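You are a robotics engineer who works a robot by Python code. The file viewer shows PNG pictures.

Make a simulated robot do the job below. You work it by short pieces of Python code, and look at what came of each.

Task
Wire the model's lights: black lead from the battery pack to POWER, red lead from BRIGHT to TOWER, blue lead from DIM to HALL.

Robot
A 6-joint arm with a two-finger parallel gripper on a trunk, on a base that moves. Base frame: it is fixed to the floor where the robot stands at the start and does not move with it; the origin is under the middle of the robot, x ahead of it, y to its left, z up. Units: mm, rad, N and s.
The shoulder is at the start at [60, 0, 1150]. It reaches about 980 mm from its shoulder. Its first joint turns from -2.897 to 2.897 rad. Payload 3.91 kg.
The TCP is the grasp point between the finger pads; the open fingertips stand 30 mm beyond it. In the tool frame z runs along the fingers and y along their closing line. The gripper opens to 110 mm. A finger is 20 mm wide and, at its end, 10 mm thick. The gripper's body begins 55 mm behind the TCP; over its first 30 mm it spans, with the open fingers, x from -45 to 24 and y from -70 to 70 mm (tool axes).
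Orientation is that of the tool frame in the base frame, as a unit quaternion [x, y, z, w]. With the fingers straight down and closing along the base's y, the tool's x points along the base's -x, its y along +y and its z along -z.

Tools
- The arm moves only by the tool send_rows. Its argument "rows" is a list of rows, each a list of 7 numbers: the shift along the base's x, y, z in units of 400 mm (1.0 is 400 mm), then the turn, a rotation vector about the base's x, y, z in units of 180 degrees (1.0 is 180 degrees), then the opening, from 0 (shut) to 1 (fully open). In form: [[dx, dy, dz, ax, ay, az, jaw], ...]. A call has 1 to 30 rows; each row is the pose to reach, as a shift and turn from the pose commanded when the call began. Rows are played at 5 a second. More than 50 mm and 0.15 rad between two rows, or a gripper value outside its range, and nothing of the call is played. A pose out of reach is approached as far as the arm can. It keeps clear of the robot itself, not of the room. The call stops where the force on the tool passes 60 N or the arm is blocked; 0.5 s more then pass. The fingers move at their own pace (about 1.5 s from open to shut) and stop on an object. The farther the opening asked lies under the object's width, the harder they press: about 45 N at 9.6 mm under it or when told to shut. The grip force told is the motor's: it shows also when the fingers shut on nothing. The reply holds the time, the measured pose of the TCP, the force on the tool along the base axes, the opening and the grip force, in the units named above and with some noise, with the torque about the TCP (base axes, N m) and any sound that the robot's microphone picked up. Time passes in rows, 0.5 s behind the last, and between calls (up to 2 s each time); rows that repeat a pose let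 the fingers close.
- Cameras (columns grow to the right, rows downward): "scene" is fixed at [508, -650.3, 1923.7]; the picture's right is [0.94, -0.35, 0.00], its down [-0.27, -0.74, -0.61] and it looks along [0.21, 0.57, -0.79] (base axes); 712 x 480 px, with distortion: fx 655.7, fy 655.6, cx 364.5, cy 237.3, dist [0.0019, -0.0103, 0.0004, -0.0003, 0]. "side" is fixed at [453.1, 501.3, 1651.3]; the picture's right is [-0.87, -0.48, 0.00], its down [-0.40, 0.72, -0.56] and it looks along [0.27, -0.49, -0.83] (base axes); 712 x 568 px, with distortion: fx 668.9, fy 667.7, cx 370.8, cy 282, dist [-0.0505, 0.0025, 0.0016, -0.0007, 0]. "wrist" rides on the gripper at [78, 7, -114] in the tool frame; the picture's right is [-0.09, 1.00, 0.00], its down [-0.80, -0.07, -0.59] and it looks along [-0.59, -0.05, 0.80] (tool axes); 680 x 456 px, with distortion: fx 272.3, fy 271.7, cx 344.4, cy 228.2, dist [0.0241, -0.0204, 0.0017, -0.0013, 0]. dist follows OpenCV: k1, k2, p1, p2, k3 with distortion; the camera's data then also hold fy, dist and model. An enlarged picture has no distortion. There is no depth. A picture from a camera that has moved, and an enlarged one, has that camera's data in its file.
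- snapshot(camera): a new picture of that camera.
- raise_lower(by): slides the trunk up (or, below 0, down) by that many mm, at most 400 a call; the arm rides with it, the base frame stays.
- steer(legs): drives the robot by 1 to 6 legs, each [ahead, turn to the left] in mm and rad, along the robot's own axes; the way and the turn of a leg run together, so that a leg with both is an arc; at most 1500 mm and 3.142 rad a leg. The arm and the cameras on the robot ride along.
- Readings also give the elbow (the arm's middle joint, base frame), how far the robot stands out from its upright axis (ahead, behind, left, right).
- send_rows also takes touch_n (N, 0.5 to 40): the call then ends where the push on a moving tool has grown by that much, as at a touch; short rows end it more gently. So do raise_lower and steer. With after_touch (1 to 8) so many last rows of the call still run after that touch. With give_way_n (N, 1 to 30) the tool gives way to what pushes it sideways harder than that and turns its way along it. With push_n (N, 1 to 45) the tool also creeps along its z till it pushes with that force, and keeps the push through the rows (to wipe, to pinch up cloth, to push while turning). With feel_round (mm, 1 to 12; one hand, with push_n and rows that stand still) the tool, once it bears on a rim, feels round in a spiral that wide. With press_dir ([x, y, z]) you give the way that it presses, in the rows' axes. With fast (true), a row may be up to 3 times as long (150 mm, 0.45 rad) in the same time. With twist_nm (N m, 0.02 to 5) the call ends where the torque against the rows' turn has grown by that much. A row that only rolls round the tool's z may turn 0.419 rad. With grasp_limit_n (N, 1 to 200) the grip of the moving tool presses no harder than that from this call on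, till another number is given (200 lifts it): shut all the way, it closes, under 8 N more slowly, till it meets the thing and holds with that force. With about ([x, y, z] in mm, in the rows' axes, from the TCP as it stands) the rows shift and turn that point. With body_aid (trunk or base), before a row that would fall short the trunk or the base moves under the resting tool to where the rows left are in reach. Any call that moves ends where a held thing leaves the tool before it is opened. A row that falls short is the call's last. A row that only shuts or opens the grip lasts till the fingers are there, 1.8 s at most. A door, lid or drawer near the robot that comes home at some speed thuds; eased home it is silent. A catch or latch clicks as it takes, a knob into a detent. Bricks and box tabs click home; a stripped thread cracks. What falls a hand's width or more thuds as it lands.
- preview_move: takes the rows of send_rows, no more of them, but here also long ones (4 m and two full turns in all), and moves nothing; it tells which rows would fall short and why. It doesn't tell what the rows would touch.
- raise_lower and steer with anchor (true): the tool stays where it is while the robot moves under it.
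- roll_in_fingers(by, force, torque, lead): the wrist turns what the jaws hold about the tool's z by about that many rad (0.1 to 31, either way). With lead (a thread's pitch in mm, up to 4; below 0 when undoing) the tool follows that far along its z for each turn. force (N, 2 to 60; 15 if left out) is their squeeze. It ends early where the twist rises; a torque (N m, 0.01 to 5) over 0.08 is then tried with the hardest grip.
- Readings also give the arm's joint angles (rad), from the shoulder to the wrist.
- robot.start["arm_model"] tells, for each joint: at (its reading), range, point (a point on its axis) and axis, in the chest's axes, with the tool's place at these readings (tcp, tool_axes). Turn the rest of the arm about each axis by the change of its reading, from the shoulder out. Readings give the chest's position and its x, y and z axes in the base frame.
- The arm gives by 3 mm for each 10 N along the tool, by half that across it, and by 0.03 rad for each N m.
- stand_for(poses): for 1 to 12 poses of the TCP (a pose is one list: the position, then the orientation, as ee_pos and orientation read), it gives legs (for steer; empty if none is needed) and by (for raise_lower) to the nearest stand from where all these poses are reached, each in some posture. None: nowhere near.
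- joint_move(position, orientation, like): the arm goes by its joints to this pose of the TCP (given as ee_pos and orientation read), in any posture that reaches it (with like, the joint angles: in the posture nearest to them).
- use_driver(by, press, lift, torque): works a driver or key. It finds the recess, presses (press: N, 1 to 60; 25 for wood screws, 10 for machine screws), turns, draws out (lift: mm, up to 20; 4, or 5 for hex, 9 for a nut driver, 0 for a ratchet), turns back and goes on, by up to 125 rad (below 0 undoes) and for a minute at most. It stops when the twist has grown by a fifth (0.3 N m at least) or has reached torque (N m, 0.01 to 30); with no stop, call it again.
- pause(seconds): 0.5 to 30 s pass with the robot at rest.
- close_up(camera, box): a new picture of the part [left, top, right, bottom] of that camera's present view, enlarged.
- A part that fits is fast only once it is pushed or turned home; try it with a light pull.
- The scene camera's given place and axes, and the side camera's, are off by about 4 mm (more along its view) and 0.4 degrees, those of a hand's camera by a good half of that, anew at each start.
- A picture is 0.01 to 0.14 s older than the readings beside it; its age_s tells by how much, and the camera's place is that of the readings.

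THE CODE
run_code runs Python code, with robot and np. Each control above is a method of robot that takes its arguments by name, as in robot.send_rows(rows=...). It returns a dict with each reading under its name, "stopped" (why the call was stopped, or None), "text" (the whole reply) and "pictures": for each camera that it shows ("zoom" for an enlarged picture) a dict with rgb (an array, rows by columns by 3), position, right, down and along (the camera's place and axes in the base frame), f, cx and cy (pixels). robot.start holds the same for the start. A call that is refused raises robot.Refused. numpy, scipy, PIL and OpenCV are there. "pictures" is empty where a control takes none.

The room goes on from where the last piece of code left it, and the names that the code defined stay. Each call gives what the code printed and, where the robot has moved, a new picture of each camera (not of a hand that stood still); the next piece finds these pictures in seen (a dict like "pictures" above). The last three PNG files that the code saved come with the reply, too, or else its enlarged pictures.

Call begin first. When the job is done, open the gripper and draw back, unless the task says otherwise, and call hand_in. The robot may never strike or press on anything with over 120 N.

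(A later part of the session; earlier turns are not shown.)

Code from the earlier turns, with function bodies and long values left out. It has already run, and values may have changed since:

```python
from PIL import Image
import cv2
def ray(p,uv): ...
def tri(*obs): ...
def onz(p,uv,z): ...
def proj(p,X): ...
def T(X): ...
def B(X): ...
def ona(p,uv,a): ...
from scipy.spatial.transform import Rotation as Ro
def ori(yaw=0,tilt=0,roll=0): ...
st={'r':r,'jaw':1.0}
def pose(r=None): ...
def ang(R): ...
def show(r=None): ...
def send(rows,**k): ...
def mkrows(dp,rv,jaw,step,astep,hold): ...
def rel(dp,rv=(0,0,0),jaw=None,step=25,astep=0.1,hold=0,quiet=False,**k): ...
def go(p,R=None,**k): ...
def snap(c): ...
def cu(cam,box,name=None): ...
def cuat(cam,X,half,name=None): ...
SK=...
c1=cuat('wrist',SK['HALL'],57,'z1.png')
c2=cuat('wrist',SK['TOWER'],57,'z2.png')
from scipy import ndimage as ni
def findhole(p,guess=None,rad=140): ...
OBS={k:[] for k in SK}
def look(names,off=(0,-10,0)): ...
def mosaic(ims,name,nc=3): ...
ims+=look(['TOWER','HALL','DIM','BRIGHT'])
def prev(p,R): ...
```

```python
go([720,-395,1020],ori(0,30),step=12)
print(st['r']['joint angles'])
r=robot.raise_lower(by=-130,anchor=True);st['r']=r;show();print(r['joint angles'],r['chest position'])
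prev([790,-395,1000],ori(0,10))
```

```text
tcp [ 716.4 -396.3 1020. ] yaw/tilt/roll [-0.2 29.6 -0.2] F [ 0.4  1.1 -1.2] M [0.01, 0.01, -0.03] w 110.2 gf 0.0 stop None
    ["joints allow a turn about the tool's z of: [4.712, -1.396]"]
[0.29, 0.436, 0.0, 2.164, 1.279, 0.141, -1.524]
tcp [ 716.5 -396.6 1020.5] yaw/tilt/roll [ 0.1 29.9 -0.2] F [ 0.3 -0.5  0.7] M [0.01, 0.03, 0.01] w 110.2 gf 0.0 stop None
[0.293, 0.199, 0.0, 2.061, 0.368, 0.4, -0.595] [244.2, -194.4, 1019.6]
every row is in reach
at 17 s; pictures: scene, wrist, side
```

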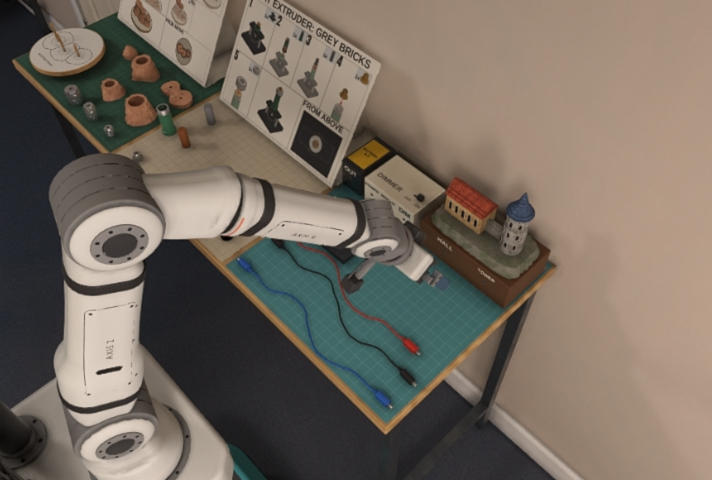

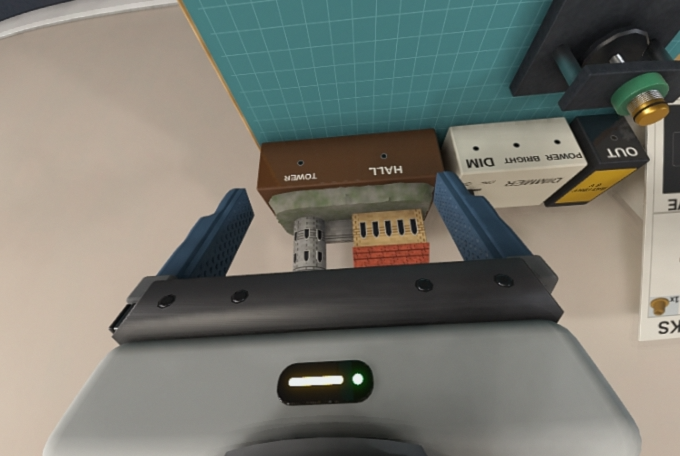

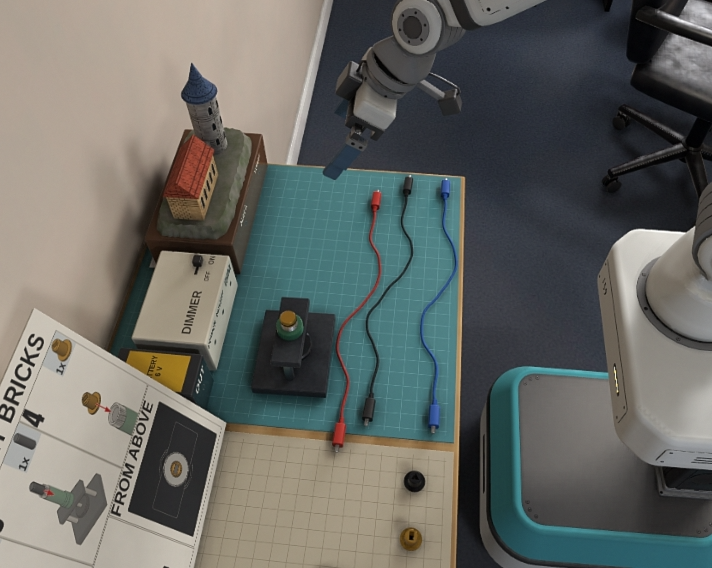

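```python
ALL=['TOWER','HALL','DIM','BRIGHT','POWER','OUT']
off=(0,-12,-1)
ims=look(ALL[:5],off)
go([800,-395,980],ori(0,10),hold=2)
ims+=look(ALL[:4],off)
go([790,-300,1010],ori(0,15),hold=2)
ims+=look(ALL,off)
go([800,-180,1010],ori(0,15),hold=2)
ims+=look(ALL,off)
go([800,-100,1010],ori(0,15),hold=2)
ims+=look(ALL[1:],off)
mosaic([cv2.resize(i,(204,137)) for i in ims],'z1.png',6)
for n in ALL:
    X,e=tri(*[(c,h) for c,h,_ in OBS[n]]);print(n,T(X),e)
```

```text
TOWER [354.3 235.4] [ 864.4 -457.2  869.7]
HALL [345.2 236.1] [ 864.4 -355.1  869.4]
DIM [332.7 236.1] [ 864.4 -246.3  869.3]
BRIGHT [321.7 238.4] [ 864.4 -199.6  869.2]
POWER [316.1 242.2] [ 864.4 -152.9  869.1]
tcp [ 801.8 -394.8  978.8] yaw/tilt/roll [ 0.1  9.9 -0.2] F [0.5 0.8 0.2] M [-0.01, -0.01, -0.01] w 110.2 gf 0.1 stop None
    ['mean force: [0.08, 0.26, -0.09]', "joints allow a turn about the tool's z of: [3.142, -2.793]"]
TOWER [366.1 240.4] [ 864.4 -456.2  871.4]
HALL [342.6 241.6] [ 864.4 -355.4  871.1]
DIM [322.2 243.8] [ 864.4 -248.1  870.8]
BRIGHT [299.1 246.1] [ 864.4 -202.1  870.7]
tcp [ 789.6 -300.  1009.2] yaw/tilt/roll [-0.  15.1  0.4] F [-0.1 -0.1  0.9] M [-0.02, -0.02, 0.01] w 110.2 gf 0.1 stop None
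    ['mean force: [-0.18, 0.3, 0.01]', "joints allow a turn about the tool's z of: [2.967, -2.967]"]
TOWER [385.3 248.3] [ 864.4 -450.8  874.3]
HALL [365.1 249.7] [ 864.4 -350.5  873.7]
DIM [351.8 248.4] [ 864.4 -243.3  873.2]
BRIGHT [337.5 248. ] [ 864.4 -197.4  873. ]
POWER [333.2 249.9] [ 864.4 -151.3  872.6]
OUT [313.7 252. ] [864.4 -87.  872.3]
tcp [ 800.4 -180.  1011. ] yaw/tilt/roll [-0.  15.  -0.2] F [-0.1 -0.6  1. ] M [-0.02, 0.01, -0.01] w 110.2 gf 0.0 stop None
    ['mean force: [0.04, 0.29, 0.11]', "joints allow a turn about the tool's z of: [2.793, -3.142]"]
TOWER [410.1 244.9] [ 864.4 -447.2  872.8]
HALL [385.2 243.6] [ 864.4 -346.5  872.5]
DIM [364.9 245.7] [ 864.4 -238.9  872.4]
BRIGHT [359.2 243.5] [ 864.4 -192.8  872.3]
POWER [352.5 243.9] [ 864.4 -146.8  872.3]
OUT [343.2 246. ] [864.4 -82.5 872.2]
tcp [ 800.2  -99.4 1011. ] yaw/tilt/roll [ 0.  14.9 -0. ] F [ 0.4  0.4 -0.2] M [-0.01, 0.02, -0.03] w 110.2 gf 0.0 stop None
    ['mean force: [-0.5, 0.37, -0.2]', "joints allow a turn about the tool's z of: [2.618, -3.316]"]
HALL [408.  245.9] [ 864.4 -341.2  873. ]
DIM [387.2 243. ] [ 864.4 -234.4  872.8]
BRIGHT [374.7 244.5] [ 864.4 -188.6  872.6]
POWER [372.5 243.2] [ 864.4 -142.9  872.6]
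OUT [357.5 246.7] [864.4 -79.  872.5]
TOWER [ 871.8 -458.6  863.5] [0.7, 0.8, 0.5, 1.1, 1.1, 0.5]
HALL [ 872.3 -353.6  862.8] [0.8, 1.1, 0.6, 1.2, 0.7, 0.7, 0.8]
DIM [ 872.2 -241.5  862.7] [0.8, 1.1, 0.6, 1.3, 0.6, 0.6, 0.8]
BRIGHT [ 872.1 -193.5  862.7] [0.8, 1.1, 0.6, 1.3, 0.5, 0.5, 0.7]
POWER [ 872.3 -145.4  862.5] [0.6, 0.4, 0.5, 0.6, 0.5]
OUT [871.7 -78.4 862.7] [0.2, 0.3, 0.1]
at 23 s; pictures: scene, wrist, side, z1.png
```

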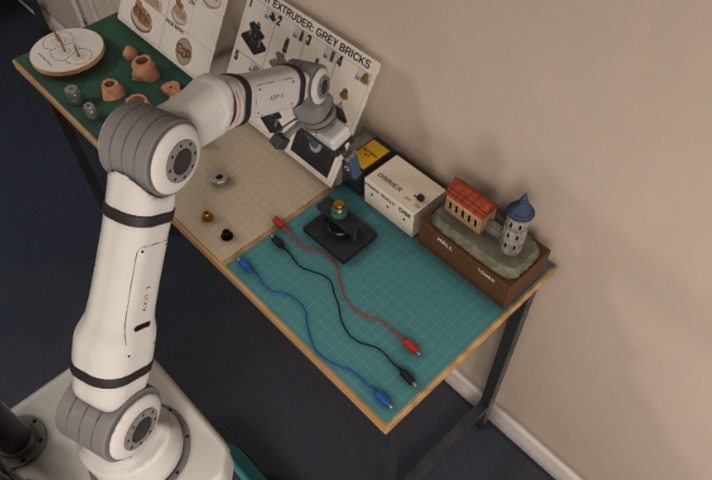

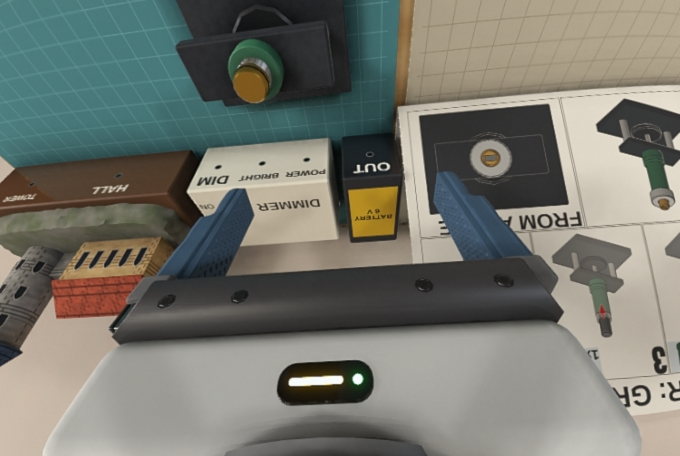

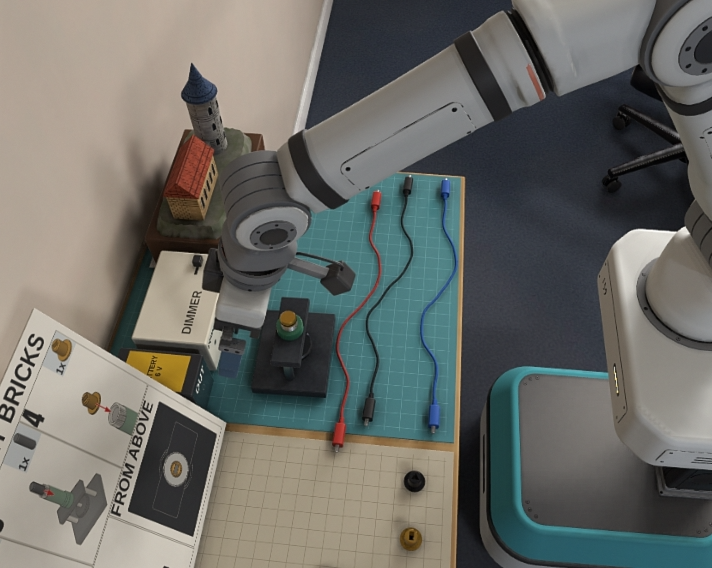

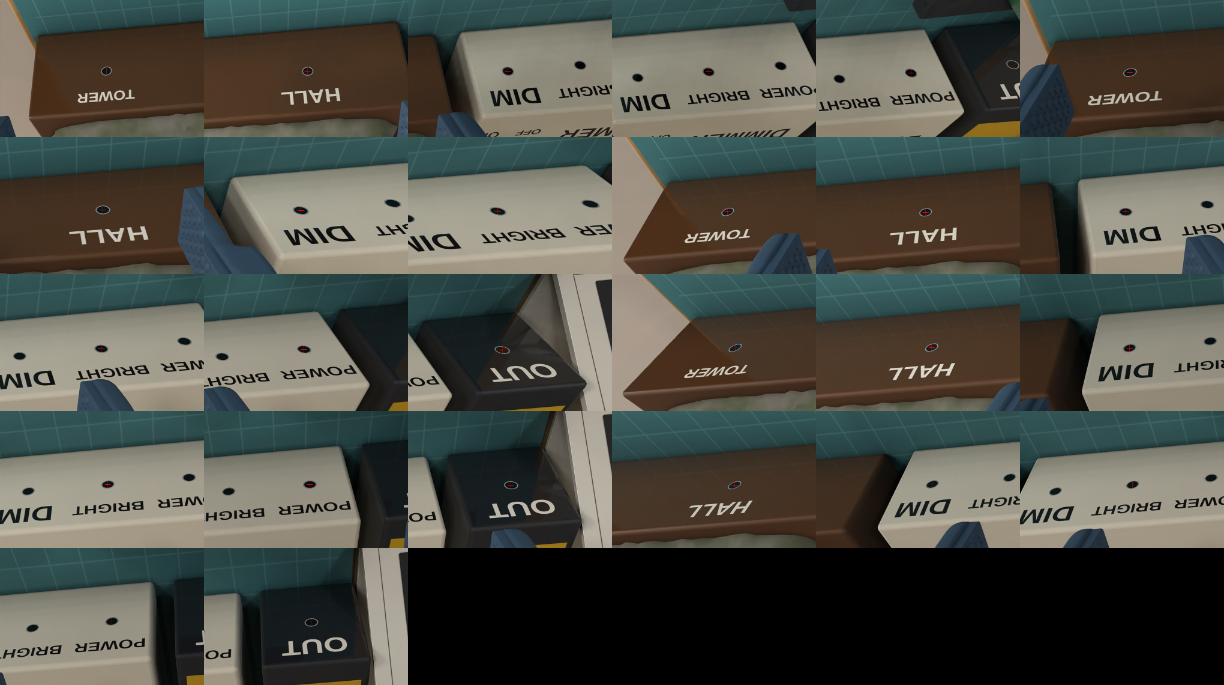

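```python
SK={n:np.array([872.1,b,862.8]) for n,b in dict(OUT=-78.4,POWER=-145.4,BRIGHT=-193.5,DIM=-241.5,HALL=-353.6,TOWER=-458.6).items()}
go([700,-100,1010],ori(0,12))
go([694,-60,960],ori(89,12),jaw=0.45,hold=2)
print(st['r']['joint angles'])
h1=cuat('wrist',[694,-47,828],57,'z1.png')
h1b=cuat('wrist',[660,-85,828],57,'z2.png')
go([694,-55,900],ori(89,12),hold=2)
h2=cuat('wrist',[694,-47,828],57,'z3.png')
```

```text
tcp [ 699.1 -100.9 1007.9] yaw/tilt/roll [-0.  12.5 -0. ] F [ 0.  -1.2 -0.1] M [-0.01, -0.04, -0.02] w 110.2 gf 0.1 stop None
    ["joints allow a turn about the tool's z of: [2.443, -3.316]"]
tcp [694.5 -60.2 961.4] yaw/tilt/roll [88.7 11.4  0.1] F [ 0.5 -0.2 -0.2] M [-0.03, -0.01, -0.05] w 49.4 gf 0.0 stop None
    ['mean force: [-0.36, 0.15, -0.2]', "joints allow a turn about the tool's z of: [4.363, -1.571]"]
[-0.339, 0.442, 0.0, 1.81, 0.255, 0.834, -1.372]
tcp [693.6 -54.9 899.1] yaw/tilt/roll [89.1 12.3  0.2] F [0.1 0.3 0.9] M [0.05, -0.02, 0.03] w 49.4 gf 0.1 stop None
    ['mean force: [0.12, -0.06, -0.93]', "joints allow a turn about the tool's z of: [4.363, -1.571]"]
at 30 s; pictures: scene, wrist, side, z1.png, z2.png, z3.png
```

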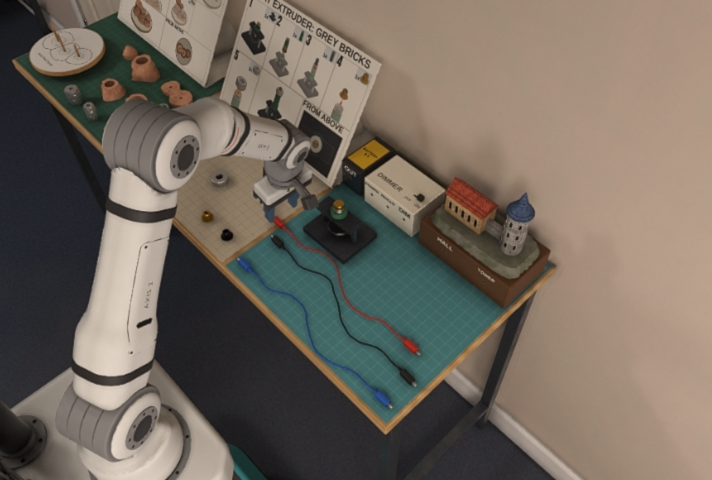

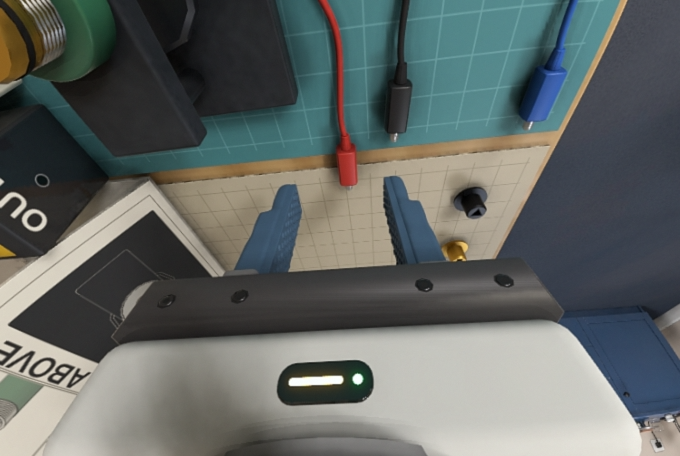

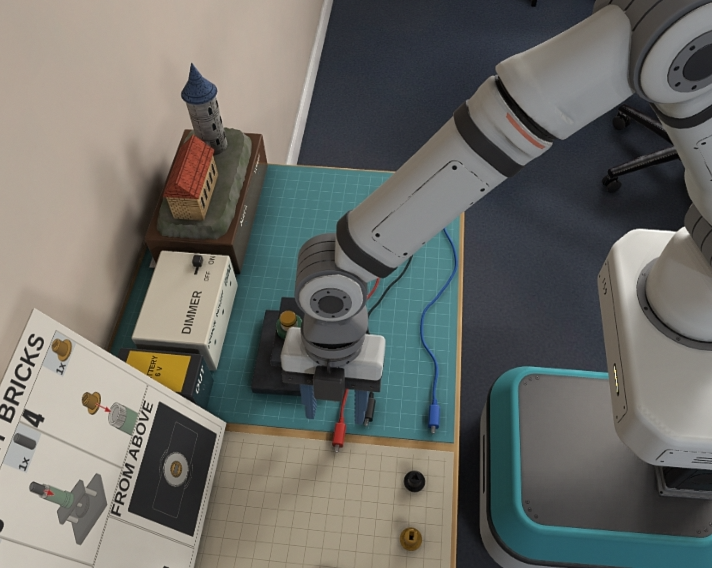

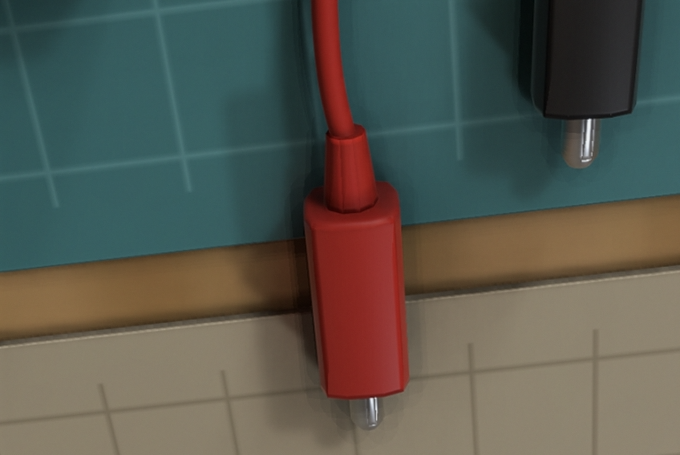

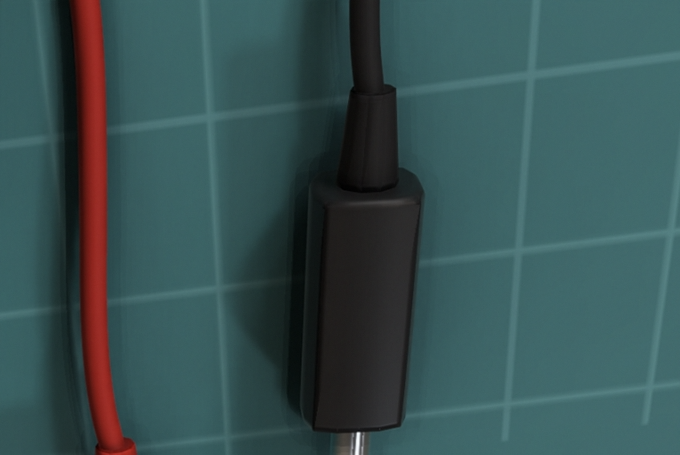

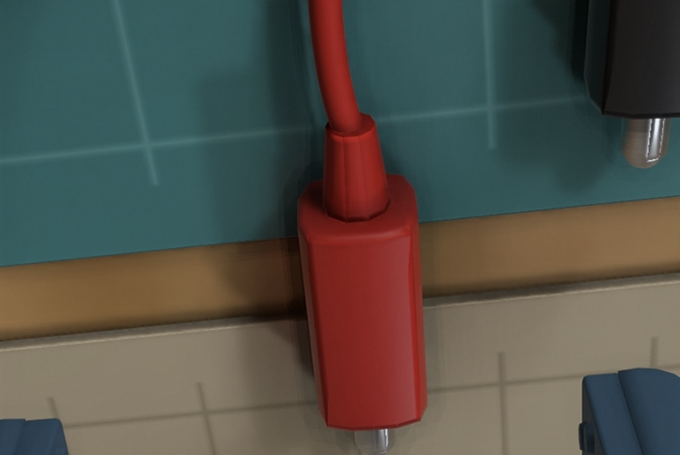

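```python
for n,a,b in [('front',(367,396),(374,427)),('rear',(356,224),(359,244)),('bootend',(346,135),(351,128)),('blk tip',(580,160),(643,160)),('blk front',(589,116),(650,116)),('grid',(182,158),(146,147))]:
    X,e=tri((h1,a),(h2,b));print(n,T(X),e,'z834',T(onz(h1,a,834)),T(onz(h2,b,834)))
print('width',T(onz(h2,(299,222),830)),T(onz(h2,(419,215),830)))
print('tip',T(onz(h1,(367,423),828)))
print('pinw',T(onz(h2,(624,140),828)),T(onz(h2,(669,140),828)))
print('blk', T(onz(h1b,(357,430),834)),T(onz(h1b,(371,207),834)))
c=cuat('side',[686,-37,850],60,'z1.png')
c=cuat('scene',[686,-37,850],60,'z2.png')
```

```text
front [692.6 -27.5 841.2] [0.3, 0.3] z834 [693.1 -23.1 834. ] [692.7 -21.5 834. ]
rear [691.6 -56.4 845.4] [0.1, 0.1] z834 [692.  -50.8 834. ] [691.9 -48.8 834. ]
bootend [691.7 -63.4 833.9] [0.4, 0.4] z834 [692.1 -63.5 834. ] [691.4 -63.5 834. ]
blk tip [660.4 -58.1 837.7] [0.3, 0.3] z834 [660.2 -56.3 834. ] [659.5 -55.9 834. ]
blk front [659.9 -65.2 840.7] [0.1, 0.1] z834 [659.  -62.3 834. ] [658.9 -61.2 834. ]
grid [715.6 -59.6 826.5] [0.4, 0.4] z834 [715. -63. 834.] [713.9 -63.8 834. ]
width [698.8 -49.9 830. ] [684.7 -49.2 830. ]
tip [693.8 -14.5 828. ]
pinw [660.8 -55.  828. ] [655.7 -54.4 828. ]
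blk [659.1 -62.3 834. ] [657.5 -89.4 834. ]
at 30 s; pictures: z1.png, z2.png
```

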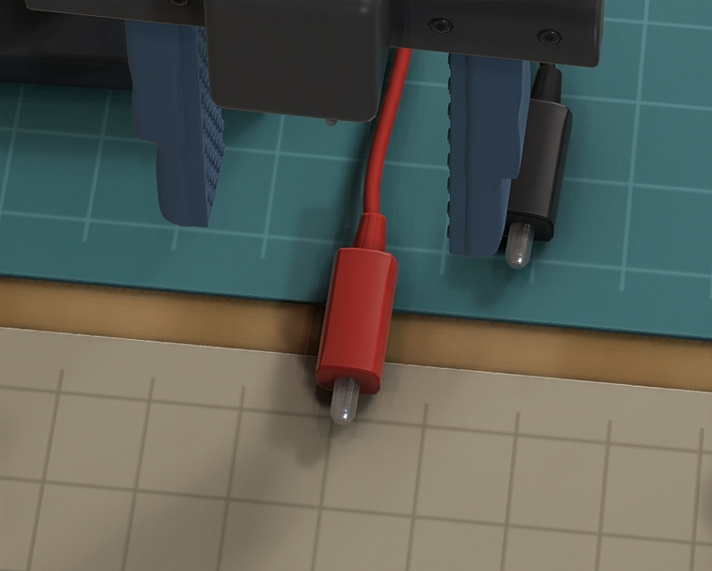

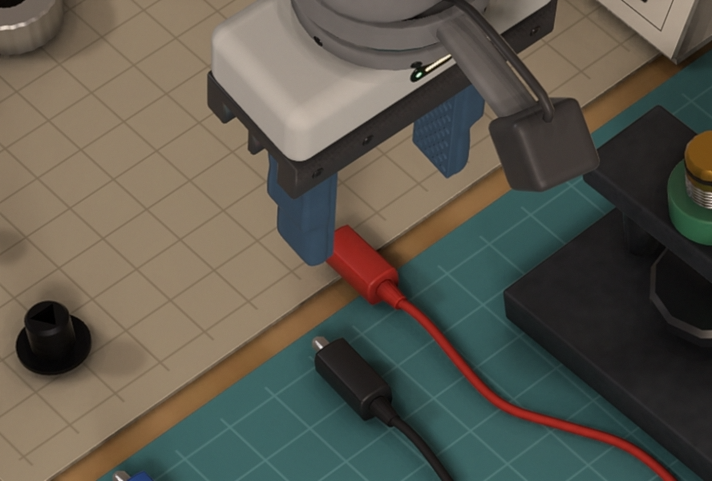

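```python
go([692.3,-44.5,875],ori(88,12),jaw=0.29,hold=1)
r=rel([0,0,-28],step=4,touch_n=2.5)
c=cuat('side',[686,-37,850],60,'z1.png')
c2=cuat('scene',[686,-37,850],60,'z2.png')
c3=cuat('wrist',[692,-37,835],57,'z3.png')
```

```text
tcp [692.9 -43.9 875.4] yaw/tilt/roll [88.1 11.9 -0.1] F [-0.5 -0.1 -0.4] M [-0.01, -0.02, 0.02] w 31.6 gf 0.1 stop None
    ["joints allow a turn about the tool's z of: [4.363, -1.571]"]
tcp [692.2 -44.  853.7] yaw/tilt/roll [88.2 11.8 -0. ] F [0.2 0.8 2.1] M [-0.01, 0.02, -0.02] w 31.6 gf 0.1 stop stopped in row 7: the force on the tool changed by as much as was asked; the commanded pose now lies on the row's line, as far along as the tool got
    ["joints allow a turn about the tool's z of: [4.363, -1.571]", "stopped in row 7: the force on the tool changed by as much as was asked; the commanded pose now lies on the row's line, as far along as the tool got"]
at 32 s; pictures: scene, wrist, side, z1.png, z2.png, z3.png
```

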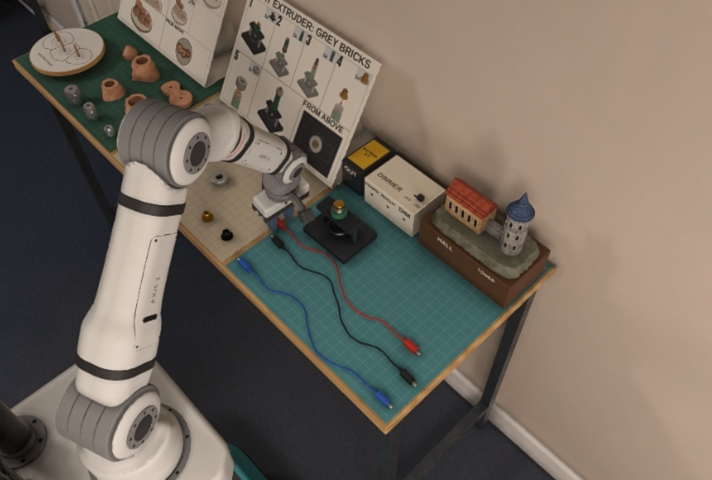

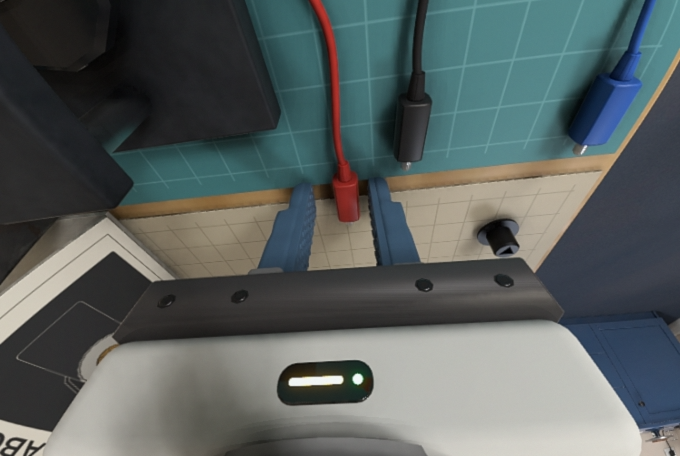

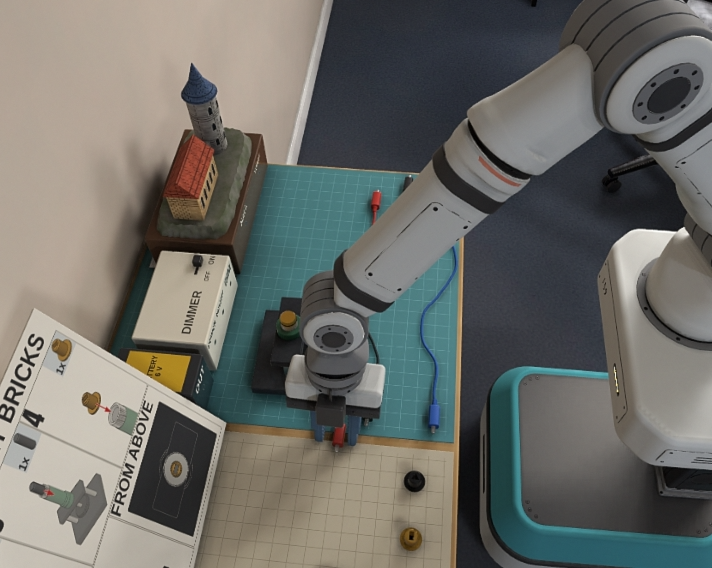

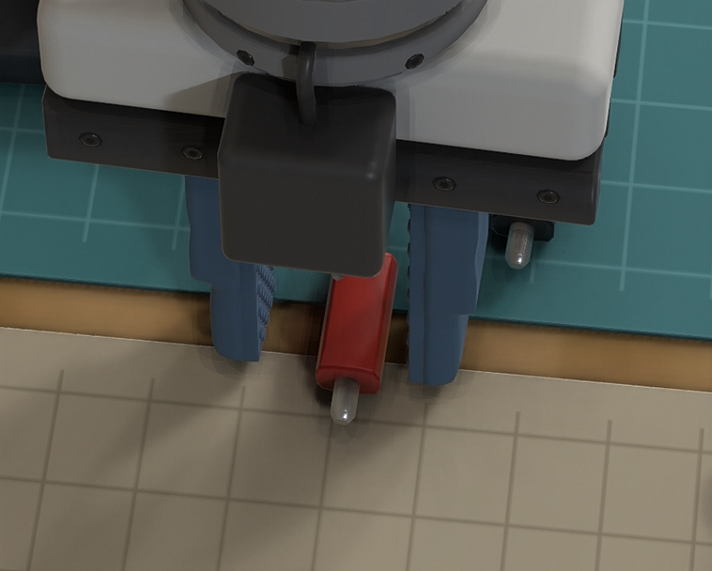

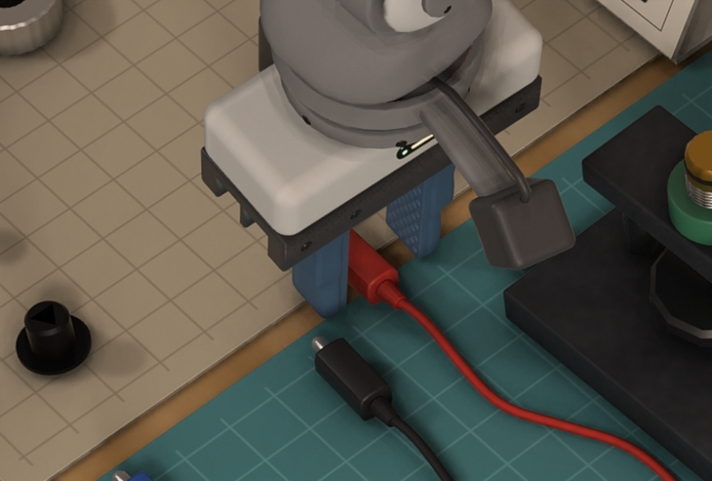

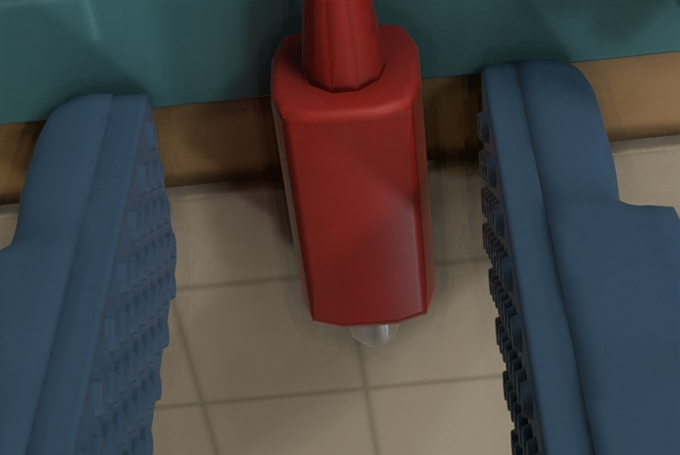

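```python
def toolray(c,uv,ps=None):
    p,R=ps or pose();o,d=ray(c,uv);return R.T@(T(o)-p),R.T@T(d)
def ontool(c,uv,ax,val,ps=None):
    o,d=toolray(c,uv,ps);return o+d*(val-o[ax])/d[ax]
print(toolray(c3,(340,228)))
for uv in [(148,97),(482,68)]: print(ontool(c3,uv,2,30),ontool(c3,uv,0,10))
for uv in [(176,290),(497,262)]: print(ontool(c3,uv,2,30),ontool(c3,uv,0,-10))
print(T(onz(c3,(370,322),835)),T(onz(c3,(349,116),835)),T(onz(c3,(375,345),829)))
for n,a,b,cc in [('front',(367,396),(374,427),(370,322)),('rear',(356,224),(359,244),(349,116))]:
    X,e=tri((h1,a),(h2,b),(c3,cc));print(n,T(X),e)
# fixed cams: plug features
for n,a,b in [('blk tip',(518,262),(318,343)),('red boot',(372,214),(402,303))]:
    X,e=tri((c,a),(c2,b));print(n,T(X),e)
```

```text
(array([  79.9,    8.1, -114.1]), array([-0.5, -0.1,  0.8]))
[  7.9 -18.2  30. ] [ 10.  -17.4  25.9]
[ 8.1 15.1 30. ] [10.  14.9 26.3]
[-15.2 -18.9  30. ] [-10.  -17.4  22.1]
[-14.7  15.8  30. ] [-10.   15.4  22.8]
[690.9 -23.7 835. ] [689.8 -51.2 835. ] [691.2 -13.5 829. ]
front [692.2 -23.  834.7] [1.0, 0.8, 1.3]
rear [691.3 -50.4 834.6] [1.0, 1.2, 1.4]
blk tip [652.9 -52.  835.4] [0.0, 0.0]
red boot [685.7 -59.4 836.5] [0.2, 0.2]
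at 32 s; pictures: none, as the robot has not moved
```

```python
np.set_printoptions(precision=2,suppress=True)
for i in range(4):
    q=robot.snapshot(camera='wrist');p=q['pictures']['wrist']
    print([k for k in q.keys()] if i==0 else '',T(p['position']),p['along']*100,q.get('ee_pos'),q.get('orientation'))
for i in range(5):
    q=robot.pause(seconds=0.5);pp,RR=pose(q);print(pp,ang(RR),q['orientation'],q['joint angles'],q['ft_force'])
    p=snap('wrist');print('   cam in tool',RR.T@(T(p['position'])-pp),RR.T@T(p['along'])*100,RR.T@T(p['right'])*100)
p=robot.start['pictures']['wrist'];RR=Ro.from_quat(robot.start['orientation']).as_matrix()
print(RR.T@(p['position']-robot.start['ee_pos']),RR.T@p['along']*100,RR.T@p['right']*100,RR.T@p['down']*100)
```

```text
['stopped', 'text', 'taken', 'pictures'] [ 680.93 -145.26  949.  ] [-22.36  71.29 -66.47] None None
 [ 680.93 -145.26  949.  ] [-22.36  71.29 -66.47] None None
 [ 680.93 -145.26  949.  ] [-22.36  71.29 -66.47] None None
 [ 680.93 -145.26  949.  ] [-22.36  71.29 -66.47] None None
[692.24 -43.98 853.7 ] [88.13 11.87 -0.12] [0.823, -0.559, -0.085, -0.059] [-0.368, 0.62, 0.0, 1.866, 0.342, 0.599, -1.443] [-0.1, 0.4, 0.5]
   cam in tool [  79.87    7.92 -114.19] [-59.24  -5.37  80.38] [-8.88 99.6   0.11]
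[692.24 -43.98 853.7 ] [88.13 11.87 -0.12] [0.823, -0.559, -0.085, -0.059] [-0.368, 0.62, 0.0, 1.866, 0.342, 0.597, -1.443] [0.6, 0.3, 0.6]
   cam in tool [  79.87    7.92 -114.19] [-59.24  -5.37  80.38] [-8.87 99.6   0.12]
[692.24 -43.98 853.7 ] [88.13 11.87 -0.12] [0.823, -0.559, -0.085, -0.059] [-0.368, 0.62, 0.0, 1.866, 0.342, 0.599, -1.443] [0.2, 0.0, 0.7]
   cam in tool [  79.87    7.92 -114.19] [-59.24  -5.37  80.38] [-8.87 99.6   0.12]
[692.24 -43.98 853.7 ] [88.13 11.87 -0.12] [0.823, -0.559, -0.085, -0.059] [-0.368, 0.62, 0.0, 1.866, 0.342, 0.599, -1.443] [0.3, -0.3, 0.0]
   cam in tool [  79.87    7.92 -114.19] [-59.24  -5.37  80.38] [-8.87 99.6   0.12]
[692.24 -43.98 853.7 ] [88.13 11.87 -0.12] [0.823, -0.559, -0.085, -0.059] [-0.368, 0.62, 0.0, 1.866, 0.342, 0.597, -1.443] [0.8, 1.4, 1.0]
   cam in tool [  79.87    7.92 -114.19] [-59.24  -5.37  80.38] [-8.87 99.6   0.12]
[  78.1    5.4 -112.7] [-59.18  -5.3   80.43] [-8.89 99.6   0.02] [-80.12  -7.14 -59.41]
at 35 s; pictures: scene, wrist, side
```

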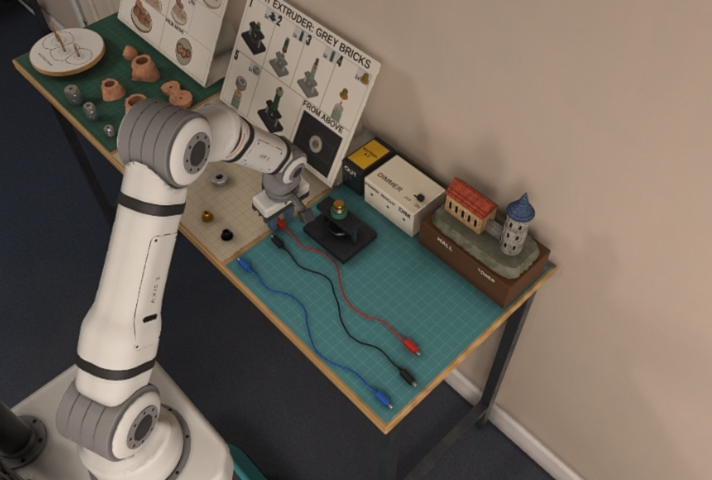

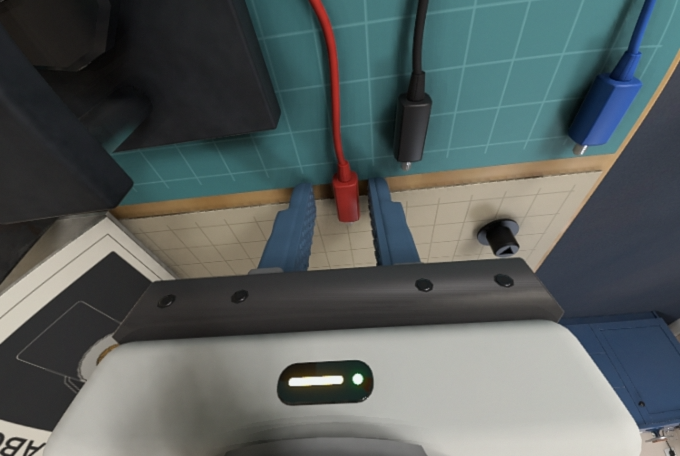

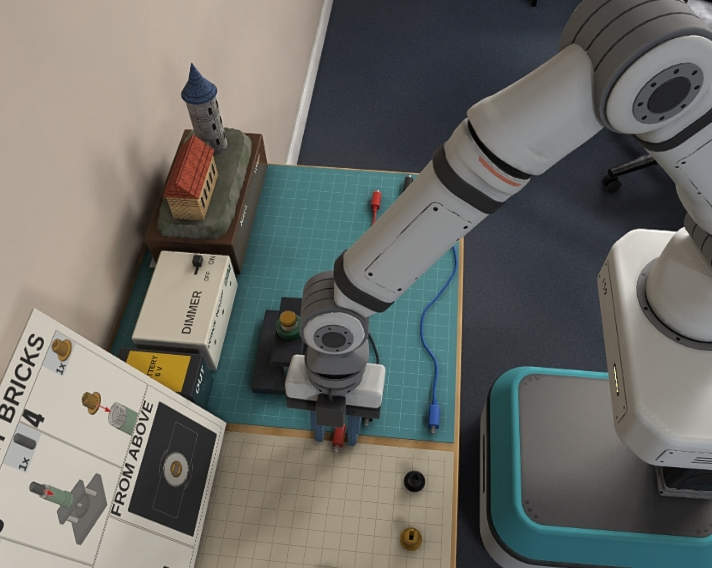

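```python
from scipy.optimize import least_squares
for c,h,(p,R) in OBS['HALL']:
    print(R.T@(T(c['position'])-p),R.T@T(c['along'])*100, R.T@T(c['right'])*100)
def res(x,mode):
    out=[];dt=x[:3];dr=Ro.from_rotvec(x[3:6]/1000).as_matrix()
    for i,n in enumerate(ALL):
        X=np.array([x[6],x[8+i],x[7]])
        for c,h,(p,R) in OBS[n]:
            o,d=ray(c,h);o=T(o);d=T(d)
            if mode==1:o=p+R@np.array([78.4,6.8,-113.8])
            o=o+R@dt;d=R@dr@R.T@d
            out+=list(np.cross(X-o,d))
    return np.array(out+list(x[:3]/2*.5)+list(x[3:6]/4*.5))
for mode in (0,1):
    s=least_squares(res,np.r_[np.zeros(6),872,863,[SK[n][1] for n in ALL]],args=(mode,));print(mode,s.x,np.sqrt(np.mean(s.fun**2)))
```

```text
[  77.75    4.62 -114.2 ] [-59.05  -5.1   80.54] [-8.78 99.61 -0.15]
[  78.42    5.58 -115.  ] [-59.18  -5.17  80.44] [-8.9  99.6  -0.16]
[  76.8     4.98 -112.94] [-59.32  -5.19  80.35] [-8.82 99.6  -0.08]
[  79.01    6.02 -113.64] [-59.15  -5.24  80.46] [-8.96 99.6  -0.1 ]
[  76.44    5.57 -115.57] [-59.26  -5.16  80.38] [-8.57 99.63  0.07]
[  78.12    5.39 -113.99] [-59.28  -5.43  80.35] [-9.02 99.59  0.07]
[  77.63    5.2  -112.43] [-59.21  -5.61  80.38] [-8.99 99.59  0.33]
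0 [   1.67   -0.72   -3.62   -0.82   -0.1     0.6   869.76  865.26 -459.69
 -354.21 -241.9  -193.81 -145.84  -78.72] 0.35586015984103964
1 [   4.06    0.56   -1.06   -0.78   -5.88    1.36  868.76  862.95 -456.85
 -351.67 -239.54 -191.5  -143.28  -76.31] 0.42011587461951905
at 35 s; pictures: none, as the robot has not moved
```

```python
rel([0,0,1.5],hold=1,quiet=True)
rel([-2.8,-1,0],hold=1)
rel([0,0,0],jaw=0.0,hold=3,grasp_limit_n=35)
g1=cuat('wrist',[690,-37,835],57,'z1.png')
rel([0,0,45],step=10,hold=2)
g2=cuat('wrist',[690,-37,880],57,'z2.png')
cuat('scene',[686,-90,860],80,'z3.png');
```

```text
tcp [689.73 -45.5  855.1 ] yaw/tilt/roll [88.13 11.87 -0.12] F [-0.73 -0.67 -0.4 ] M [0.01, 0.02, 0.02] w 31.6 gf 0.0 stop None
    ["joints allow a turn about the tool's z of: [4.363, -1.571]"]
tcp [690.09 -45.66 854.6 ] yaw/tilt/roll [88.13 11.87 -0.12] F [ 0.04 -0.67  0.4 ] M [-0.03, 0.0, 0.02] w 12.9 gf 30.7 stop None
    ['mean force: [0.14, -0.17, 0.16]', "joints allow a turn about the tool's z of: [4.363, -1.571]"]
tcp [690.62 -43.71 901.2 ] yaw/tilt/roll [88.13 11.87 -0.12] F [ 0.05 -0.13  0.3 ] M [0.03, 0.01, -0.01] w 12.9 gf 30.1 stop None
    ['mean force: [-0.24, -0.07, -0.29]', "joints allow a turn about the tool's z of: [4.363, -1.571]"]
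at 39 s; pictures: scene, wrist, side, z1.png, z2.png, z3.png
```

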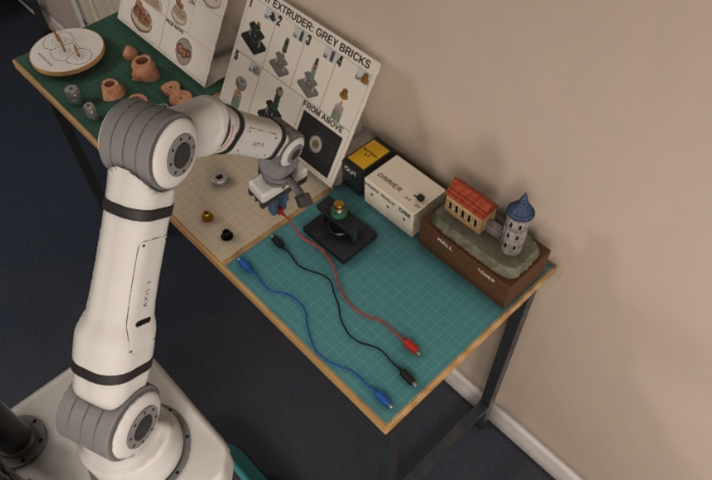

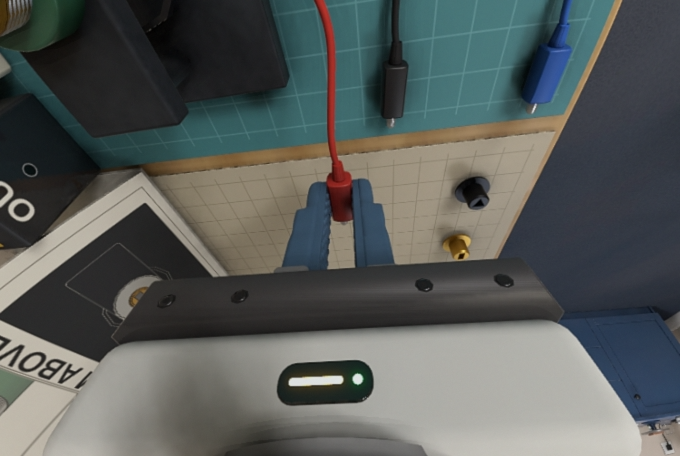

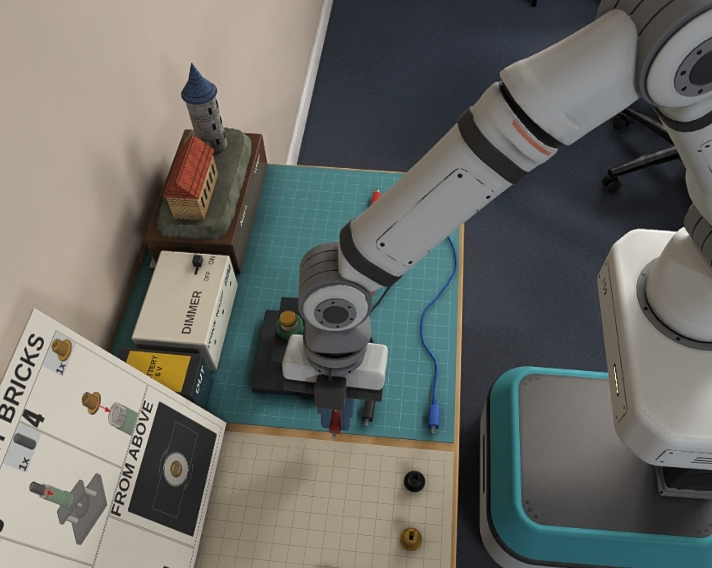

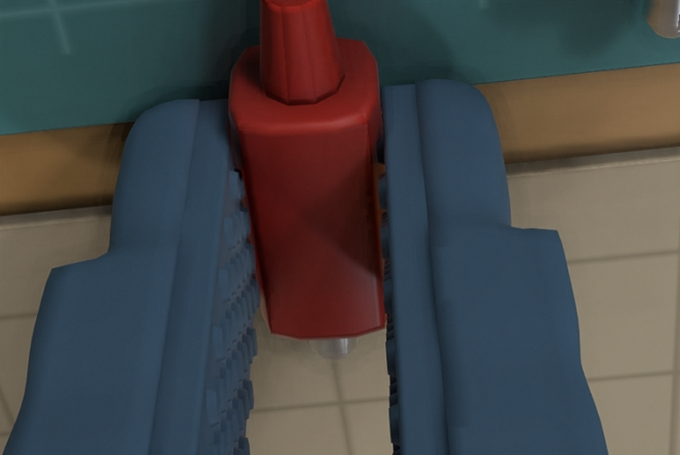

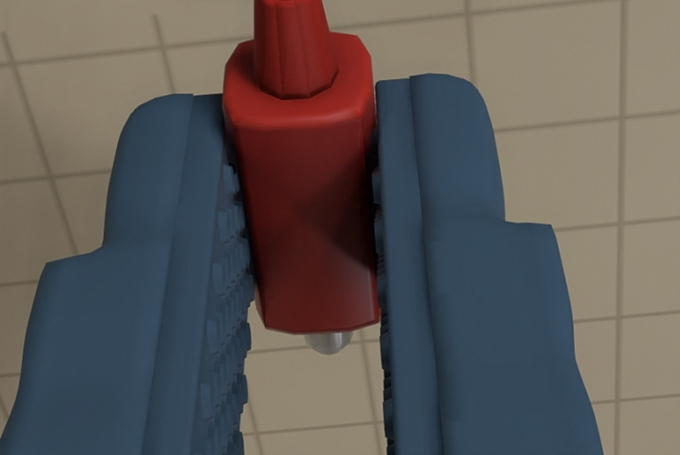

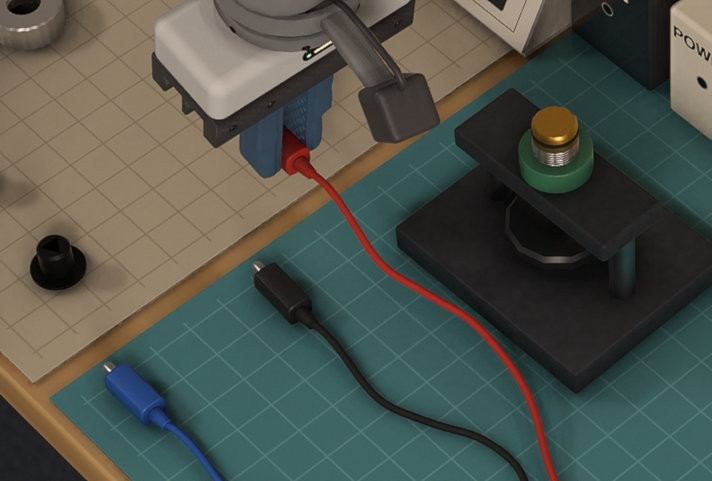

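```python
rel([0,0,-35],step=10,quiet=True)
rel([0,0,-10],step=3,hold=1)
rel([0,0,0],jaw=0.29,hold=3)
rel([0,0,45],step=15)
go([659,-83,885],ori(87,12),hold=2)
k1=cuat('wrist',[659,-76,829],57,'z1.png')
```

```text
tcp [689.69 -45.59 855.3 ] yaw/tilt/roll [88.13 11.87 -0.12] F [ 0.59 -0.15 -0.2 ] M [0.03, -0.01, 0.01] w 12.9 gf 30.6 stop None
    ["joints allow a turn about the tool's z of: [4.363, -1.571]"]
tcp [689.82 -45.54 855.  ] yaw/tilt/roll [88.13 11.87 -0.12] F [-0.26 -0.1   0.4 ] M [0.04, -0.02, 0.0] w 31.8 gf 0.1 stop None
    ['mean force: [-0.25, 0.1, 0.11]', "joints allow a turn about the tool's z of: [4.363, -1.571]"]
tcp [689.46 -45.61 900.  ] yaw/tilt/roll [88.13 11.87 -0.12] F [0.02 0.54 0.5 ] M [0.0, 0.03, -0.01] w 31.8 gf 0.0 stop None
    ["joints allow a turn about the tool's z of: [4.363, -1.571]"]
tcp [659.94 -82.93 885.1 ] yaw/tilt/roll [86.96 11.92 -0.25] F [-0.79 -0.31 -0.4 ] M [-0.01, -0.02, -0.02] w 31.8 gf 0.1 stop None
    ['mean force: [0.27, -0.26, 0.36]', "joints allow a turn about the tool's z of: [4.363, -1.396]"]
at 45 s; pictures: scene, wrist, side, z1.png
```

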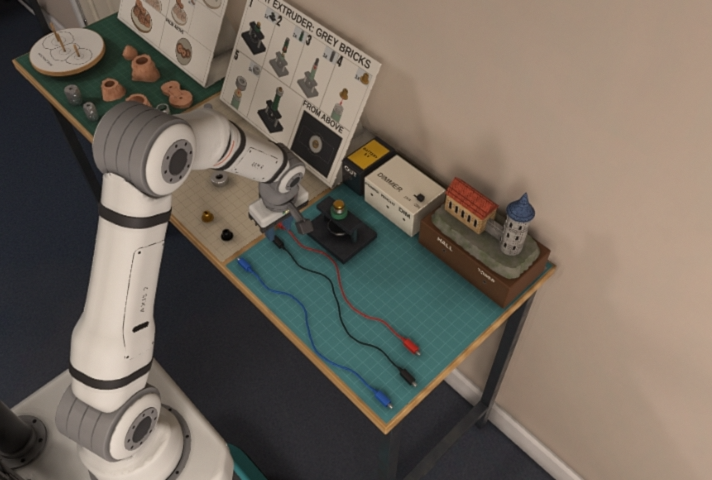

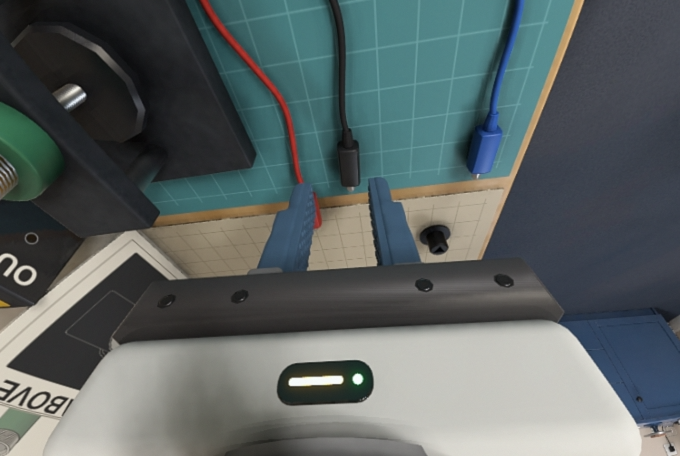

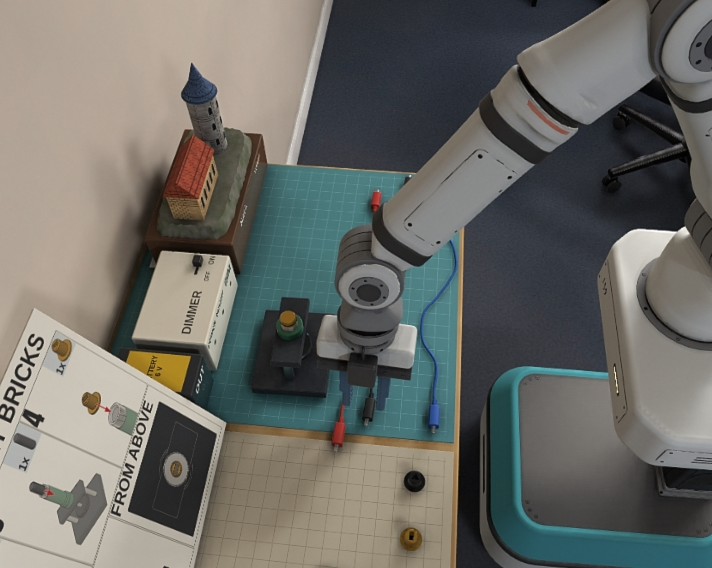

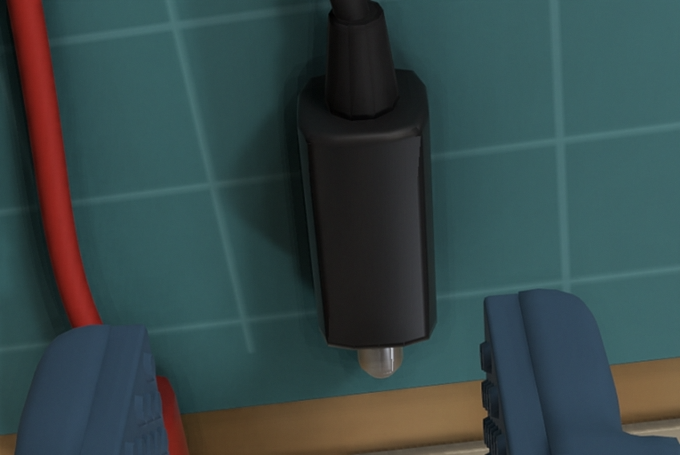

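```python
CP=np.array([79.0,9.6,-114.0]);CA=np.array([[-0.0889,0.996,0.0002],[-0.8012,-0.0714,-0.5941],[-0.5918,-0.053,0.8043]])
def tray(c,uv):
    o,d=ray(c,uv);dc=np.array([d@c['right'],d@c['down'],d@c['along']]);return CP,dc@CA
def relz(c,uv,z,ps=None):
    # point on height z, relative to the TCP, table axes
    p,R=ps or pose();o,d=tray(c,uv);o=R@o;d=R@d
    return o+d*((z-p[2])-o[2])/d[2]
def rela(c,uv,da,ps=None):
    p,R=ps or pose();o,d=tray(c,uv);o=R@o;d=R@d
    return o+d*(da-o[0])/d[0]
ps=(np.array([690,-45.6,855.0]),ori(88.1,11.9))
f=relz(g1,(328,335),835,ps);b=relz(g1,(303,130),835,ps);print('ref',ori(88.1,0)[:,:2].T@f,ori(88.1,0)[:,:2].T@b)
def plugpose(c,fr,re,z=835):
    f=relz(c,fr,z);b=relz(c,re,z);d=f-b;yaw=np.degrees(np.arctan2(d[1],d[0]));L=np.linalg.norm(d);d/=L
    print('front',f,'rear',b,'len',L,'yaw',yaw);return f,d,yaw
f,d,yaw=plugpose(k1,(378,345),(364,138))
```

```text
ref [-21.48   0.17] [5.85 0.38]
front [ -4.65  19.71 -50.1 ] rear [ -6.6   -7.69 -50.1 ] len 27.47768502899902 yaw 85.93139785049402
at 45 s; pictures: none, as the robot has not moved
```

```python
def approach(f,d,yaw,ahead=22,tilt=12):
    p,R=pose();dp=f-ahead*d;dp[2]=866-p[2]
    rv=Ro.from_matrix(ori(yaw,tilt)@R.T).as_rotvec()
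    rel(dp,rv,step=8,hold=1)
    r=rel([0,0,-18],step=2.5,touch_n=2.5,quiet=True)
    rel([0,0,1.2],hold=1)
def handcu(name=None): return cu('wrist',[287,155,401,231],name)
approach(f,d,yaw)
k2=handcu('z1.png')
```

```text
tcp [652.63 -85.2  867.1 ] yaw/tilt/roll [85.84 12.2   0.06] F [-1.56 -0.08 -0.2 ] M [0.03, -0.03, -0.02] w 31.8 gf 0.1 stop None
    ["joints allow a turn about the tool's z of: [4.538, -1.396]"]
tcp [653.2  -85.13 854.  ] yaw/tilt/roll [85.84 12.2   0.06] F [-0.17  0.62  0.5 ] M [-0.02, -0.0, 0.0] w 31.8 gf 0.1 stop stopped in row 8: the force on the tool changed by as much as was asked; the commanded pose now lies on the row's line, as far along as the tool got
    ["joints allow a turn about the tool's z of: [4.538, -1.396]", "stopped in row 8: the force on the tool changed by as much as was asked; the commanded pose now lies on the row's line, as far along as the tool got"]
tcp [652.12 -84.87 852.7 ] yaw/tilt/roll [85.84 12.2   0.06] F [0.53 0.21 0.3 ] M [-0.03, -0.01, 0.0] w 31.8 gf 0.1 stop None
    ["joints allow a turn about the tool's z of: [4.538, -1.396]"]
at 49 s; pictures: scene, wrist, side, z1.png
```

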